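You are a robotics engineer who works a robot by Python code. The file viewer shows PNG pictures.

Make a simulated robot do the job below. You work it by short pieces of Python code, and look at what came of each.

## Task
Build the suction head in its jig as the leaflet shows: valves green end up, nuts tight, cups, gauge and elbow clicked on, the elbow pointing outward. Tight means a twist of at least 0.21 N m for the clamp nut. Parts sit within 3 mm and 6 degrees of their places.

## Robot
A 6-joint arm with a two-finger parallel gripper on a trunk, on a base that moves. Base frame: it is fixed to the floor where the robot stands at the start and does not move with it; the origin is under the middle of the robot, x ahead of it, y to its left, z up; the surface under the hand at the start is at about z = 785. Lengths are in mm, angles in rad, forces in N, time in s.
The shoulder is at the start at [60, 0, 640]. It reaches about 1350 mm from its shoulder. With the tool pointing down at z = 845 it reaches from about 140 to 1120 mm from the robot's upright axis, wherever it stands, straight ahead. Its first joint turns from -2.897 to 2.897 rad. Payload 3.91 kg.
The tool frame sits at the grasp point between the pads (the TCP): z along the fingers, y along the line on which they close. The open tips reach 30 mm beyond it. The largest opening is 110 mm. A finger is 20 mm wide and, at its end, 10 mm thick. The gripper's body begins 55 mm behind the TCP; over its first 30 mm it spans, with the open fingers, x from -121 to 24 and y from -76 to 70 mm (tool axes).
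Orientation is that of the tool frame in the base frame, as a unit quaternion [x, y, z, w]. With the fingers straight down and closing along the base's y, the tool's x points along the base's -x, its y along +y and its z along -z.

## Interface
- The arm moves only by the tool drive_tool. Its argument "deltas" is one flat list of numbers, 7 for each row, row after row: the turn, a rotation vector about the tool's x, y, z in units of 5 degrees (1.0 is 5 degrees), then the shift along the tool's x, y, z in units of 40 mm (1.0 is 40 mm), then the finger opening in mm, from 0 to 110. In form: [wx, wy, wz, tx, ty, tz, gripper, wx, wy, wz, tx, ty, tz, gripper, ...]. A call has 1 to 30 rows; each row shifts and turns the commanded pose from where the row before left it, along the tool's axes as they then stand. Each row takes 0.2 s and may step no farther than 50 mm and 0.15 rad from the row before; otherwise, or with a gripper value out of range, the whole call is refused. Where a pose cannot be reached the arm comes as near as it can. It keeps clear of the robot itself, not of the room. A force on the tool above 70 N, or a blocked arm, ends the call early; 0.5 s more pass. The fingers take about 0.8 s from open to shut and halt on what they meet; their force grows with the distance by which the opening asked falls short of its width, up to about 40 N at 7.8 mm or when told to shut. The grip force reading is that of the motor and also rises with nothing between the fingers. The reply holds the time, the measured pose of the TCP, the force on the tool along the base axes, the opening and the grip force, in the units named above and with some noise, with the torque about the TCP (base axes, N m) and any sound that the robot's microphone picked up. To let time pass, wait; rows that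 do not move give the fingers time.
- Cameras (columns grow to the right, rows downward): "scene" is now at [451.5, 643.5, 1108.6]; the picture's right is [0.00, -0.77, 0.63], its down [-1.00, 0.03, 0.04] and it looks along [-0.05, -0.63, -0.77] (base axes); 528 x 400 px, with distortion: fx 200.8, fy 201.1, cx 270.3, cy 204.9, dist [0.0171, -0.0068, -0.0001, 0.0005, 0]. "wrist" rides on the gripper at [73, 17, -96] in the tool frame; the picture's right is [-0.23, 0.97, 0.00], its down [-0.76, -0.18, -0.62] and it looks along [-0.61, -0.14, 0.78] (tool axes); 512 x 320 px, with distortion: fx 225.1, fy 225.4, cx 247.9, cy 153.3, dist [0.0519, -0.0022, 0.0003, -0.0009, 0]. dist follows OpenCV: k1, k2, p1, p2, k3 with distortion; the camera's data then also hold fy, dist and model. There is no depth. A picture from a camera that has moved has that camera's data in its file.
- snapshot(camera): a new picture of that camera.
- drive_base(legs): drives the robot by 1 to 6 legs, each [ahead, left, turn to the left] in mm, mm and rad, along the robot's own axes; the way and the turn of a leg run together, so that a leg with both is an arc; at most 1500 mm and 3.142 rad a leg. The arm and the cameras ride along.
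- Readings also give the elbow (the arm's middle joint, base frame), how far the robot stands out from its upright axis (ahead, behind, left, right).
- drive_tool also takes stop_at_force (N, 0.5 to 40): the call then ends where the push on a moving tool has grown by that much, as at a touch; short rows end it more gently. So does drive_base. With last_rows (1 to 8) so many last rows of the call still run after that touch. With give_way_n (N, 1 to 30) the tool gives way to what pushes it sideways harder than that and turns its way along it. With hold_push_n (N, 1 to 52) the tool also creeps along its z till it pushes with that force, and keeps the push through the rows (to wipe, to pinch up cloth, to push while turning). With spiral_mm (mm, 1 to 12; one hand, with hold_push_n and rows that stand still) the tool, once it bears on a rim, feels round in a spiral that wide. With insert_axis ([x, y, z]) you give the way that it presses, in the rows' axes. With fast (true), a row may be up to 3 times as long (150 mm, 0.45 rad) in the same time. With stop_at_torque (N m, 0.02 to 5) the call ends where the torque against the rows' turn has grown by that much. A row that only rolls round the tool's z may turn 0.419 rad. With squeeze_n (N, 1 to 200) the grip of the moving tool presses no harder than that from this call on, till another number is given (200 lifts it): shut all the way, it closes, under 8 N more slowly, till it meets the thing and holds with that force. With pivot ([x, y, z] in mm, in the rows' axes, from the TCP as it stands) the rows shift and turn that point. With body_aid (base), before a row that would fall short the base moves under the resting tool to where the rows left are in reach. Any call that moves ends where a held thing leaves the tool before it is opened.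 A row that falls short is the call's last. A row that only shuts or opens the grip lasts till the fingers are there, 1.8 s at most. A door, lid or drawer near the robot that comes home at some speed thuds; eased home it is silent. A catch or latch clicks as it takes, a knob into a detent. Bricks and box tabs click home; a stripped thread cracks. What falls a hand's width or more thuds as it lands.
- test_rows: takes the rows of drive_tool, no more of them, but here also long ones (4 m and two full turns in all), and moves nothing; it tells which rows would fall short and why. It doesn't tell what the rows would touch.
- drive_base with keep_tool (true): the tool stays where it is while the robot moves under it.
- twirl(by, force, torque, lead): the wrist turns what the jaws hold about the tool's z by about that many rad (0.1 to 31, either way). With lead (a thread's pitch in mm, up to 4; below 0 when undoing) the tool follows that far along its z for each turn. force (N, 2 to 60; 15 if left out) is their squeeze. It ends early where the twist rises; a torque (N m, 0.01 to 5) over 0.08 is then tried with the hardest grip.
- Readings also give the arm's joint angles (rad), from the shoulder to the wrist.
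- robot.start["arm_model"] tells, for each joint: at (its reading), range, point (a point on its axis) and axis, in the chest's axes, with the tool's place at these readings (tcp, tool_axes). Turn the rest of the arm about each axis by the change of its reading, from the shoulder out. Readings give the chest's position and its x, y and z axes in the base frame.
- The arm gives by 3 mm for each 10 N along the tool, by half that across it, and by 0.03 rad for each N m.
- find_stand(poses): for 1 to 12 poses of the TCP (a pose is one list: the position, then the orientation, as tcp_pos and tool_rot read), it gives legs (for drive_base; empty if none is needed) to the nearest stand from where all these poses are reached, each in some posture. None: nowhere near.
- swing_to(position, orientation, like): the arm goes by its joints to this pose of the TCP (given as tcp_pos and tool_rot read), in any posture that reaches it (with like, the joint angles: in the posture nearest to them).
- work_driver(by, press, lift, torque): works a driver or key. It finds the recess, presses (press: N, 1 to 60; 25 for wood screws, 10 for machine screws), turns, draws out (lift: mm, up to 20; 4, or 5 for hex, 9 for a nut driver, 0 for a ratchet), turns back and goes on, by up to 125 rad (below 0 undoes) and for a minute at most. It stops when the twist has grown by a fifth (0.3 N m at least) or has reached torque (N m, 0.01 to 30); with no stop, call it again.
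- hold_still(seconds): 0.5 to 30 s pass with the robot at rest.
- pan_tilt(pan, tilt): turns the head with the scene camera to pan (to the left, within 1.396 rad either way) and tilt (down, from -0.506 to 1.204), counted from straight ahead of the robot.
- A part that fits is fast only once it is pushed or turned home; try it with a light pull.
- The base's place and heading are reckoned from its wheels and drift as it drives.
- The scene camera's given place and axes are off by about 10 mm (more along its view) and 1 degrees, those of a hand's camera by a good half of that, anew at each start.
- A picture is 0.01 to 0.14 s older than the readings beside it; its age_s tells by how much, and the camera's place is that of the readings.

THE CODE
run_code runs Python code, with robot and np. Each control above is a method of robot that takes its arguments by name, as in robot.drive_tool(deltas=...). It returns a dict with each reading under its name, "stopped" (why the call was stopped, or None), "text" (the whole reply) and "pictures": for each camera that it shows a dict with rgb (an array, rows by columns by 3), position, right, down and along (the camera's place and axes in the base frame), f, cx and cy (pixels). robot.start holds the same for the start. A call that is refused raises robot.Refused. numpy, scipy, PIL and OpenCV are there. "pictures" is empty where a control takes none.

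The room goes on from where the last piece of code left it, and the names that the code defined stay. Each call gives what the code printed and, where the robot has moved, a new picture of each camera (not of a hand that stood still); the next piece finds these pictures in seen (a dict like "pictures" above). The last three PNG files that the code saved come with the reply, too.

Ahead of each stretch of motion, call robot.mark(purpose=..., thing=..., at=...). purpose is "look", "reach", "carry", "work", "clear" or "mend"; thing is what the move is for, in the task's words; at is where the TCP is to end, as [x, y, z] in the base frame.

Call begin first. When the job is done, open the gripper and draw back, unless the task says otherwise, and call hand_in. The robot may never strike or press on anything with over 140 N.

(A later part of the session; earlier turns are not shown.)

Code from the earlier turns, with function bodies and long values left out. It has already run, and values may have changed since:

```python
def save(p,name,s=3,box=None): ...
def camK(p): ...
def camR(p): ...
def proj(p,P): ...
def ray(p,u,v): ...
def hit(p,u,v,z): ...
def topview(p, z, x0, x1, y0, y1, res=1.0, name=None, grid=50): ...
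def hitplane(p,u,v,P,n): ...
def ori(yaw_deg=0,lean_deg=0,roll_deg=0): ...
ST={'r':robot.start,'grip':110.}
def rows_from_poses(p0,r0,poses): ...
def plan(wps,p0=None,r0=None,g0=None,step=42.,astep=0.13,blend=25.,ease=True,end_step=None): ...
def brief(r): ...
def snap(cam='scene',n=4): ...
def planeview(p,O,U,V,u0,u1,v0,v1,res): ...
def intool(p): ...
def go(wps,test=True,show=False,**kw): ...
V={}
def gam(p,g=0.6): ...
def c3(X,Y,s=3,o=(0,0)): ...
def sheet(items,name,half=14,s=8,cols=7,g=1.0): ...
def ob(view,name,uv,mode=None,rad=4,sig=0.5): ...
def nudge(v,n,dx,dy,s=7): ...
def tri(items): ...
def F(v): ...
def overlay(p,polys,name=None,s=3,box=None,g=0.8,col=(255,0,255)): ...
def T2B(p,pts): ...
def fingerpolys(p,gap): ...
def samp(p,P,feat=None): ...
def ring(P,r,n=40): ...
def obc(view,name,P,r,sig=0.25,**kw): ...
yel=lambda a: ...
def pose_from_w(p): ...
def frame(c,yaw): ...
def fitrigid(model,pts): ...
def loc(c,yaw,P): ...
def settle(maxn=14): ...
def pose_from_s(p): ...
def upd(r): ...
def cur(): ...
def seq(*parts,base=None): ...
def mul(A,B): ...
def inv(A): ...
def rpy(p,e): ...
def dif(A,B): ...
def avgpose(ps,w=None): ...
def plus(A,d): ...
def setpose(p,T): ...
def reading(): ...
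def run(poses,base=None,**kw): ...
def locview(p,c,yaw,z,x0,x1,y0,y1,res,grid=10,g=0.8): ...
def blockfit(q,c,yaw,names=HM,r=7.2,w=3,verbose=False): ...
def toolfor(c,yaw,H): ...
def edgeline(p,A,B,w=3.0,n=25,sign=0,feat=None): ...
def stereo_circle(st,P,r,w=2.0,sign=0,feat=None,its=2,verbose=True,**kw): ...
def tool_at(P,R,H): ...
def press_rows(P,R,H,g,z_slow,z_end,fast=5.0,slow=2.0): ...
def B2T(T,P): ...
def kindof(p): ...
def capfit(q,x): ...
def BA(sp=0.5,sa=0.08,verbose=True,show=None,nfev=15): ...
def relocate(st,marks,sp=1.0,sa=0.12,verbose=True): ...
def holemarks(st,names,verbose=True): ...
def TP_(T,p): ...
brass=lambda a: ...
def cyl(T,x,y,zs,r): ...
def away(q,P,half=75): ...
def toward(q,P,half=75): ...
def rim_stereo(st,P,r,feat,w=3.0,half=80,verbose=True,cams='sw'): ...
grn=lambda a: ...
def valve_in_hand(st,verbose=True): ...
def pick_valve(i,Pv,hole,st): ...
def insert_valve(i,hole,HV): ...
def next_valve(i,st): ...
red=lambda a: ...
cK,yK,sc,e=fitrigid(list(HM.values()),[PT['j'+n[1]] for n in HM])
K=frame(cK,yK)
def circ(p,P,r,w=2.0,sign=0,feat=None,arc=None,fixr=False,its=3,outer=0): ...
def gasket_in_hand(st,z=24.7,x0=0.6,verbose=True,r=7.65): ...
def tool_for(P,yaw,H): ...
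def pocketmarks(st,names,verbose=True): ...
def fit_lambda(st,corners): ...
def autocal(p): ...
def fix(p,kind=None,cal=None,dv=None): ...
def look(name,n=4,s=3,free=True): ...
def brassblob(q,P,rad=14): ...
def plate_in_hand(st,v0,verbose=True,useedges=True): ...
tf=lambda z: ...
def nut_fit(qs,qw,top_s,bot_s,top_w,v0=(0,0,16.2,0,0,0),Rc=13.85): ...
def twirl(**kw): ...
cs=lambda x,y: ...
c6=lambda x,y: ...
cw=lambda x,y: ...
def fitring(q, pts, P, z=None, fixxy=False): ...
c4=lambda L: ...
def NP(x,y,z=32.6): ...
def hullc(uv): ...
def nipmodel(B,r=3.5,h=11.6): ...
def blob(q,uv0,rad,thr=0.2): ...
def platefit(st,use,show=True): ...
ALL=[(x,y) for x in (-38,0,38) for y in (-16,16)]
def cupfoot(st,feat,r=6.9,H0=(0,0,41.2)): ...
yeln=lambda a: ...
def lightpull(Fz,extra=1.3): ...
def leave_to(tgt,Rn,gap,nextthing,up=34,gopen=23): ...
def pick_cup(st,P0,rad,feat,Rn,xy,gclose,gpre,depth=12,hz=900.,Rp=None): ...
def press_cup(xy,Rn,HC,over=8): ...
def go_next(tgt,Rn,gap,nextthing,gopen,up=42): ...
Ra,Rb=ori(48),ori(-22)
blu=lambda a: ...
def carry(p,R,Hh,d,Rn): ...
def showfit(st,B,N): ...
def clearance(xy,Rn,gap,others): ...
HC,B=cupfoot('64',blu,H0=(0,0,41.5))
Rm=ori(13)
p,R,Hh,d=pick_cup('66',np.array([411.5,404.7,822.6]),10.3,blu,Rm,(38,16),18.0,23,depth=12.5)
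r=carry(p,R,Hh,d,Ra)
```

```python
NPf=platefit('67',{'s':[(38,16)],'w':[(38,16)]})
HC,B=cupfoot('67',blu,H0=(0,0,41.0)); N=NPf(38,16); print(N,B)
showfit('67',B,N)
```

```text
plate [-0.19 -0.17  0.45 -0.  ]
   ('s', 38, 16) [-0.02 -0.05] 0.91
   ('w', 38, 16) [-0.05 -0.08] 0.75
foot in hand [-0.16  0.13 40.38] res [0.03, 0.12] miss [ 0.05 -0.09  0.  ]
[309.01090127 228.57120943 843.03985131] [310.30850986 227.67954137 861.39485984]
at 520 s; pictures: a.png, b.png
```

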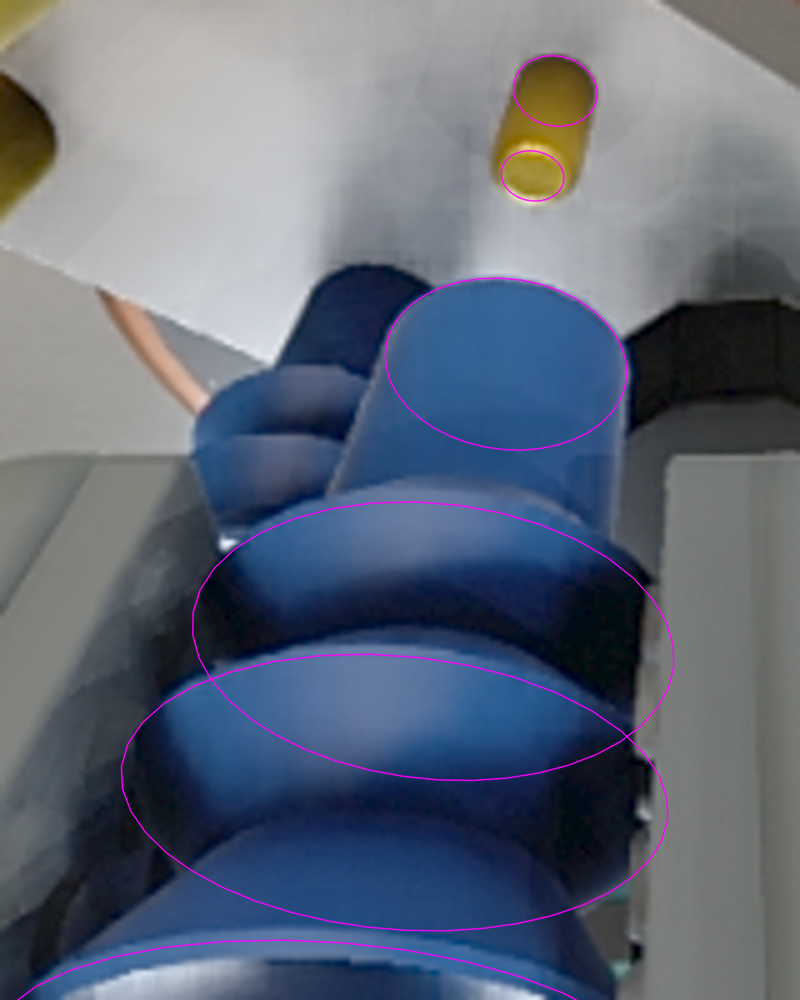

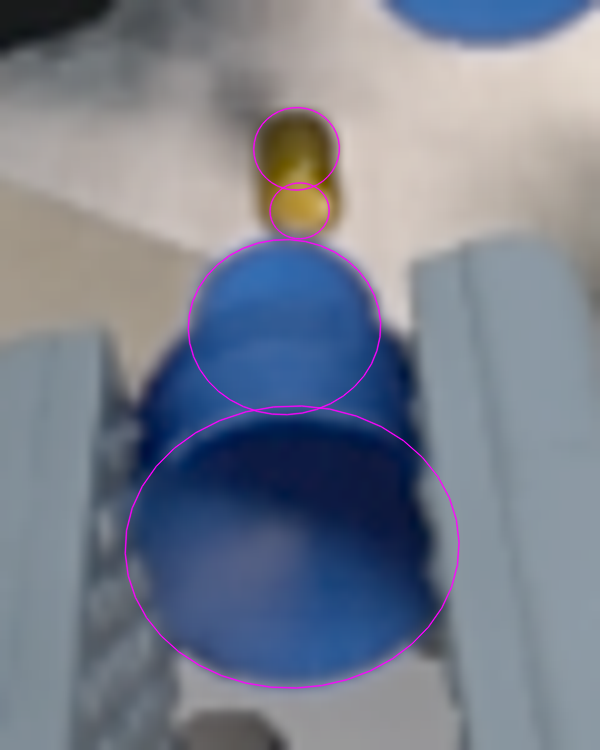

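```python
r=press_cup((38,16),Ra,HC,over=7.5)
if 'snap' in r['text'] and not r['stopped']:
    r=lightpull(r['force'][2],1.6)
look('68',free=False,s=0)
```

```text
t 523.7 tcp [308.7 227.7 872.8] rpy [-0.14 -0.31 48.01] F [1.6, 0.7, 20.4] T [0.01, 0.0, -0.02] gap 18.2 gf 39.8 stop None
    joints allow a turn about the tool's z of: [2.967, -2.793] | heard: snap
    read-aim [-0.3  -0.67  8.48  0.14 -0.31  0.01]
foot z 832.4 plate 831.4 heard snap
t 524.8 tcp [309.  227.7 872.9] rpy [-0.2  -0.16 48.01] F [-0.9, -1.0, -3.0] T [0.06, -0.1, 0.0] gap 18.2 gf 40.3 stop None
    mean force: [-0.76, 0.62, -2.36] | joints allow a turn about the tool's z of: [2.967, -2.793]
    read-aim [-0.   -0.67 -0.87 -0.01 -0.26  0.01]
pose [309.11 227.75 872.09] rpy [-0.1  -0.1  48.03] spread [0.2 0.9 1.6]
at 525 s; pictures: scene, wrist
```

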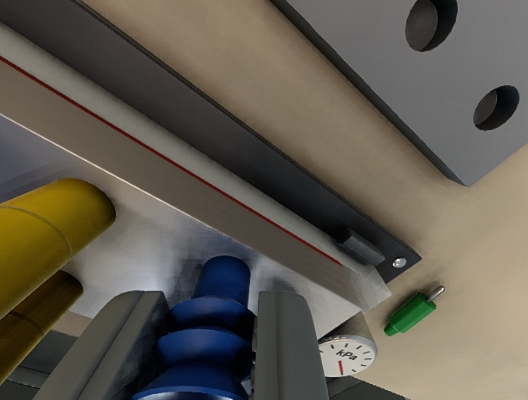

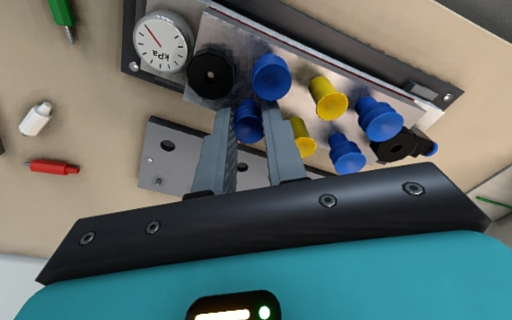

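```python
b=ST['aim']; p,R=b
tgt=np.r_[K([5,-5,0])[:2],1010.]
robot.mark(purpose='clear',thing='suction head',at=tgt.tolist())
r=run(seq(('g',25),('m',[(p+[0,0,50],R,26),(tgt,ori(30),90)],dict(blend=14,end_step=10)),base=b),base=b)
look('69')
```

```text
t 527.1 tcp [ 281.1  256.5 1009.3] rpy [-0.09 -0.33 30.02] F [1.2, 0.3, 0.3] T [0.0, 0.01, 0.01] gap 90.0 gf 0.1 stop None
    joints allow a turn about the tool's z of: [2.618, -3.316]
    read-aim [-0.21  0.67 -0.7   0.09 -0.33  0.02]
pose [ 281.43  256.6  1009.37] rpy [-0.11 -0.13 29.98] spread [0.4 0.6 0.8] meas-cmd [-3.26 -3.15 -1.37  0.58 -0.8  -0.26]
at 527 s; pictures: scene, wrist, s.png, w.png
```

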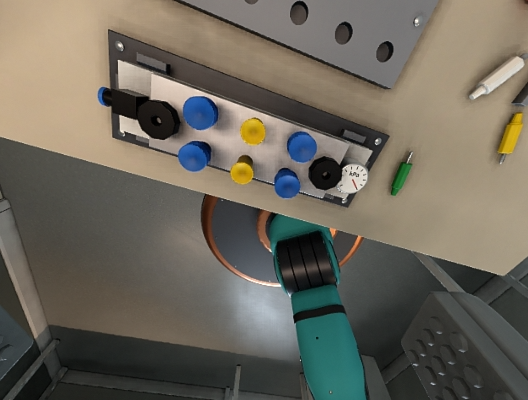

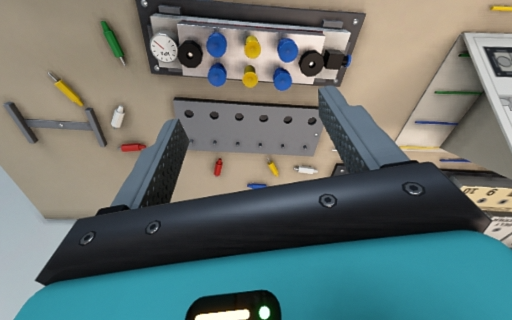

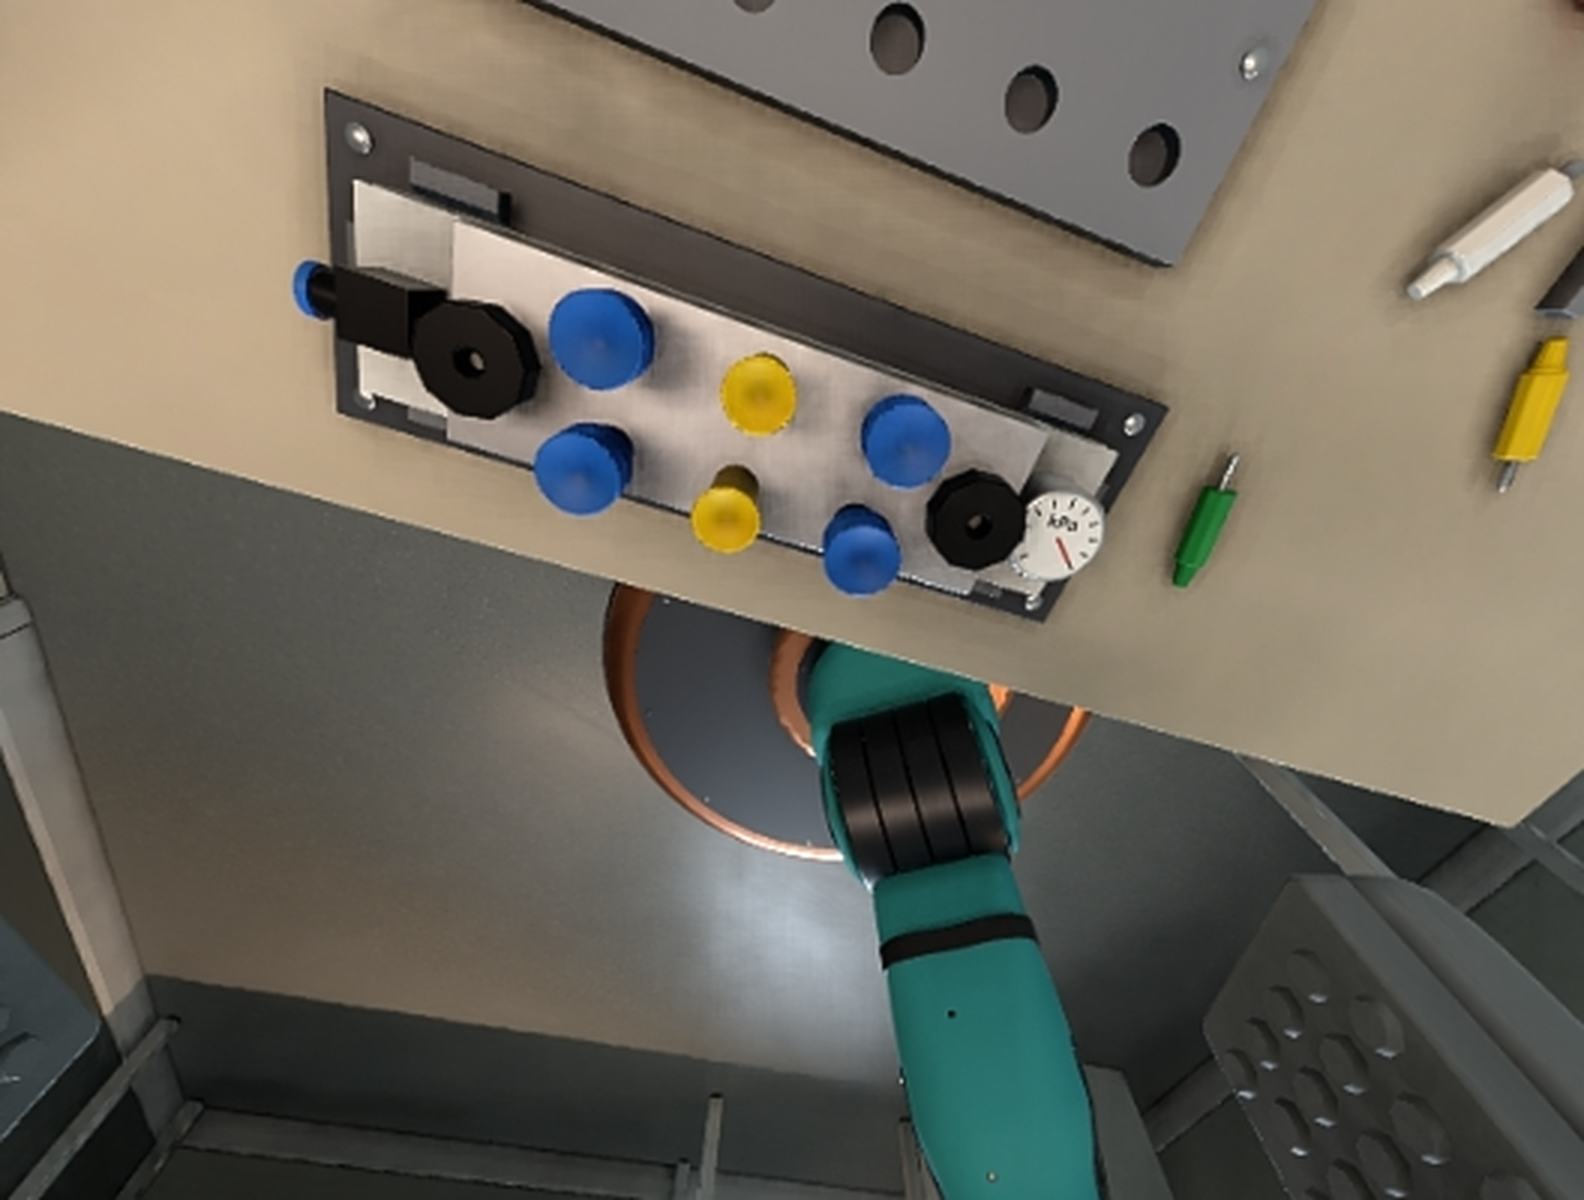

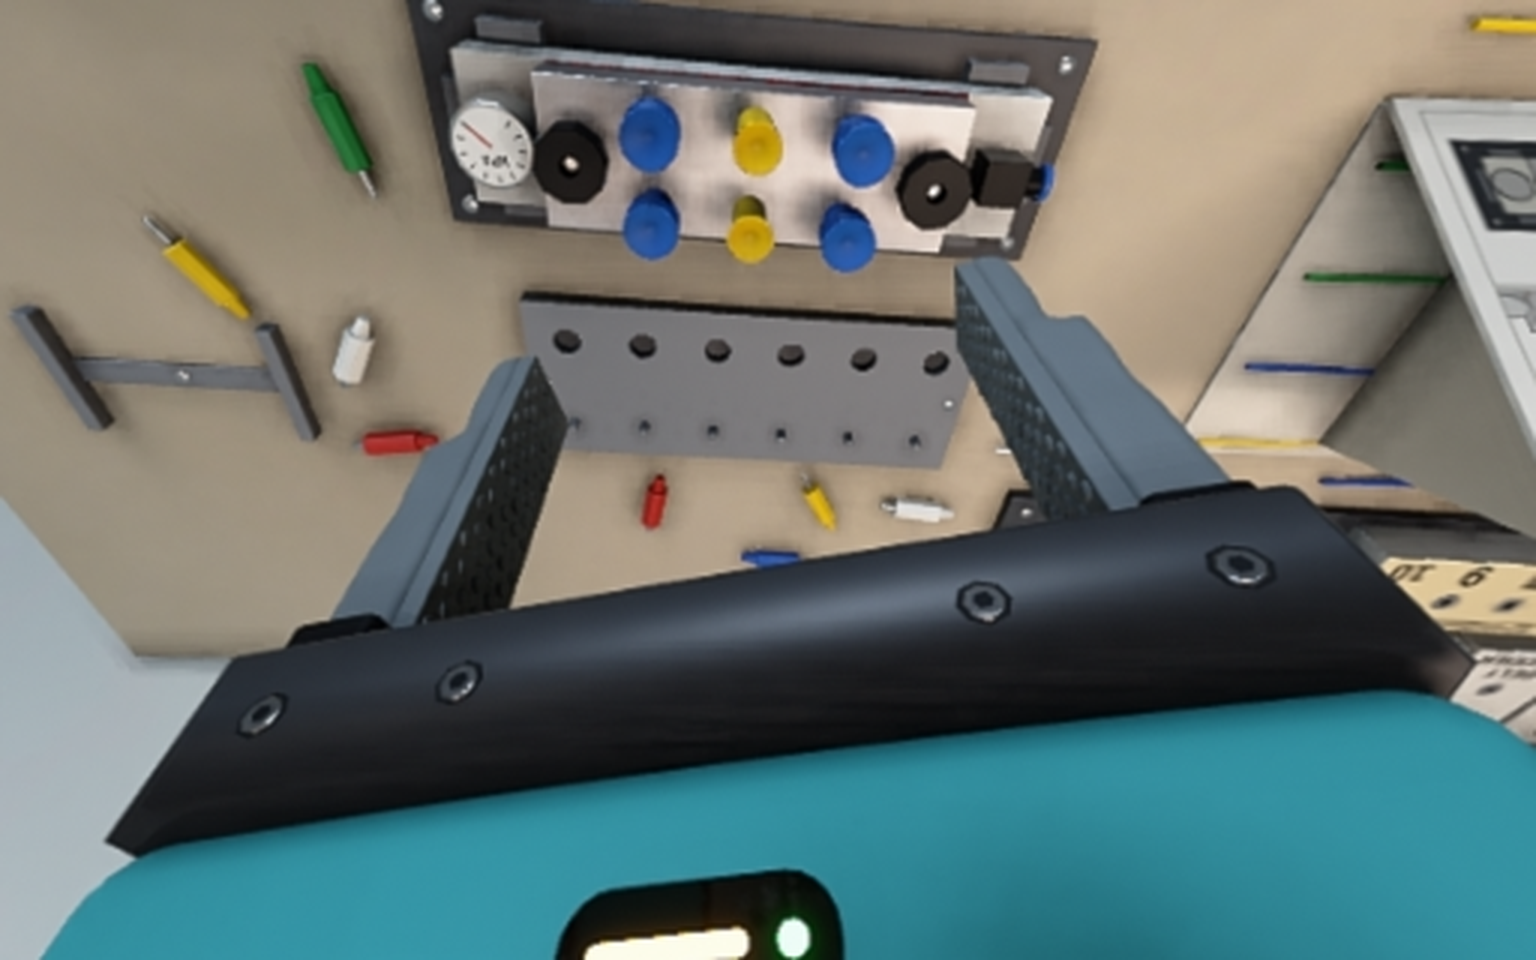

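```python
qs,qw=fix(V['69s']),fix(V['69w'])
for (x,y) in ALL:
    P=rim_stereo('69',NP(x,y,50.3),9.0 if x==0 else 10.3,yel if x==0 else blu,w=2.5,half=80,verbose=False)
    print((x,y),loc(cK,yK,P).round(1))
for nm,a,b in [('nutL',(471,362),(934,192)),('nutR',(977,525),(570,163)),('gauge',(1059,539),(491,146))]:
    print(nm,loc(cK,yK,tri([(qs,c3(*a)),(qw,c3(*b))])).round(1))
body=[K([x,y,0]) for x,y in [(-120,-28),(120,-28),(120,28),(-120,28),(-120,-28)]]
overlay(qs,[[K([-80,0,26]),K([-135,0,26])],[K([-80,0,14]),K([-135,0,14])]]+[ring(NP(x,y,50.3),9 if x==0 else 10.3) for x,y in ALL],'a.png',s=5,box=(85,20,400,215),g=0.6)
```

```text
(-38, -16) [-39.3 -15.4  51.2]
(-38, 16) [-39.2  16.7  51.4]
(0, -16) [ -1.4 -15.5  49.7]
(0, 16) [-1.4 16.8 49.9]
(38, -16) [ 36.6 -15.3  50.8]
(38, 16) [36.7 16.7 50.9]
nutL [-71.8  -0.2  36.5]
nutR [67.9 -0.6 34.3]
gauge [100.2  -0.3  20.9]
at 527 s; pictures: a.png
```

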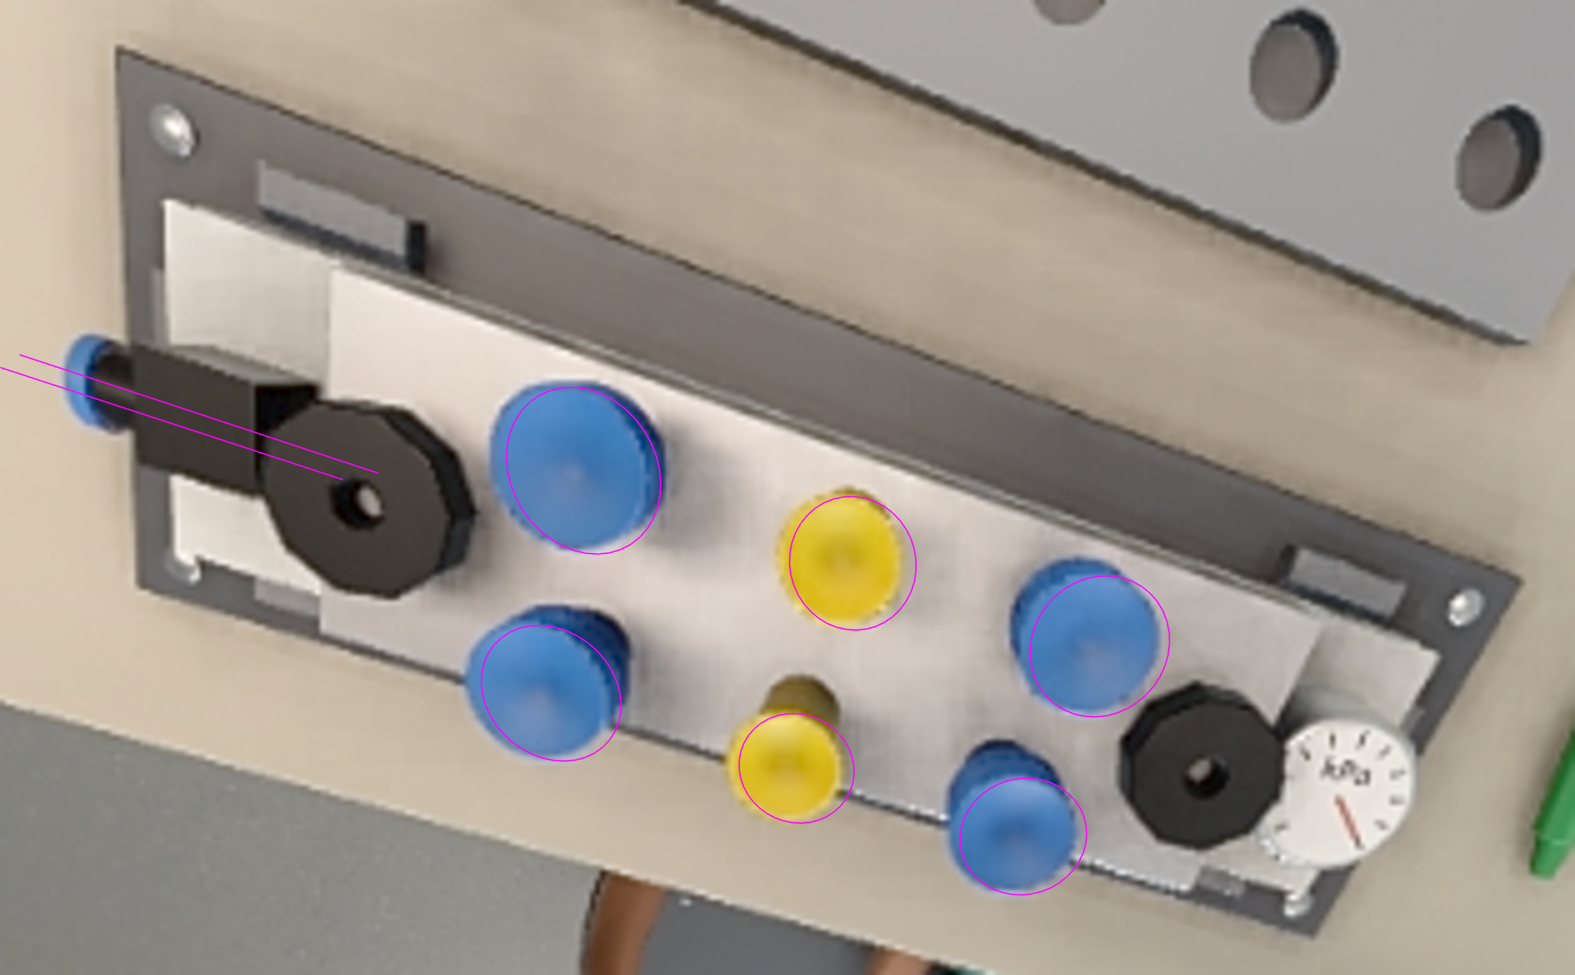

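Request:
hand_in()

```text
Handed in.
```

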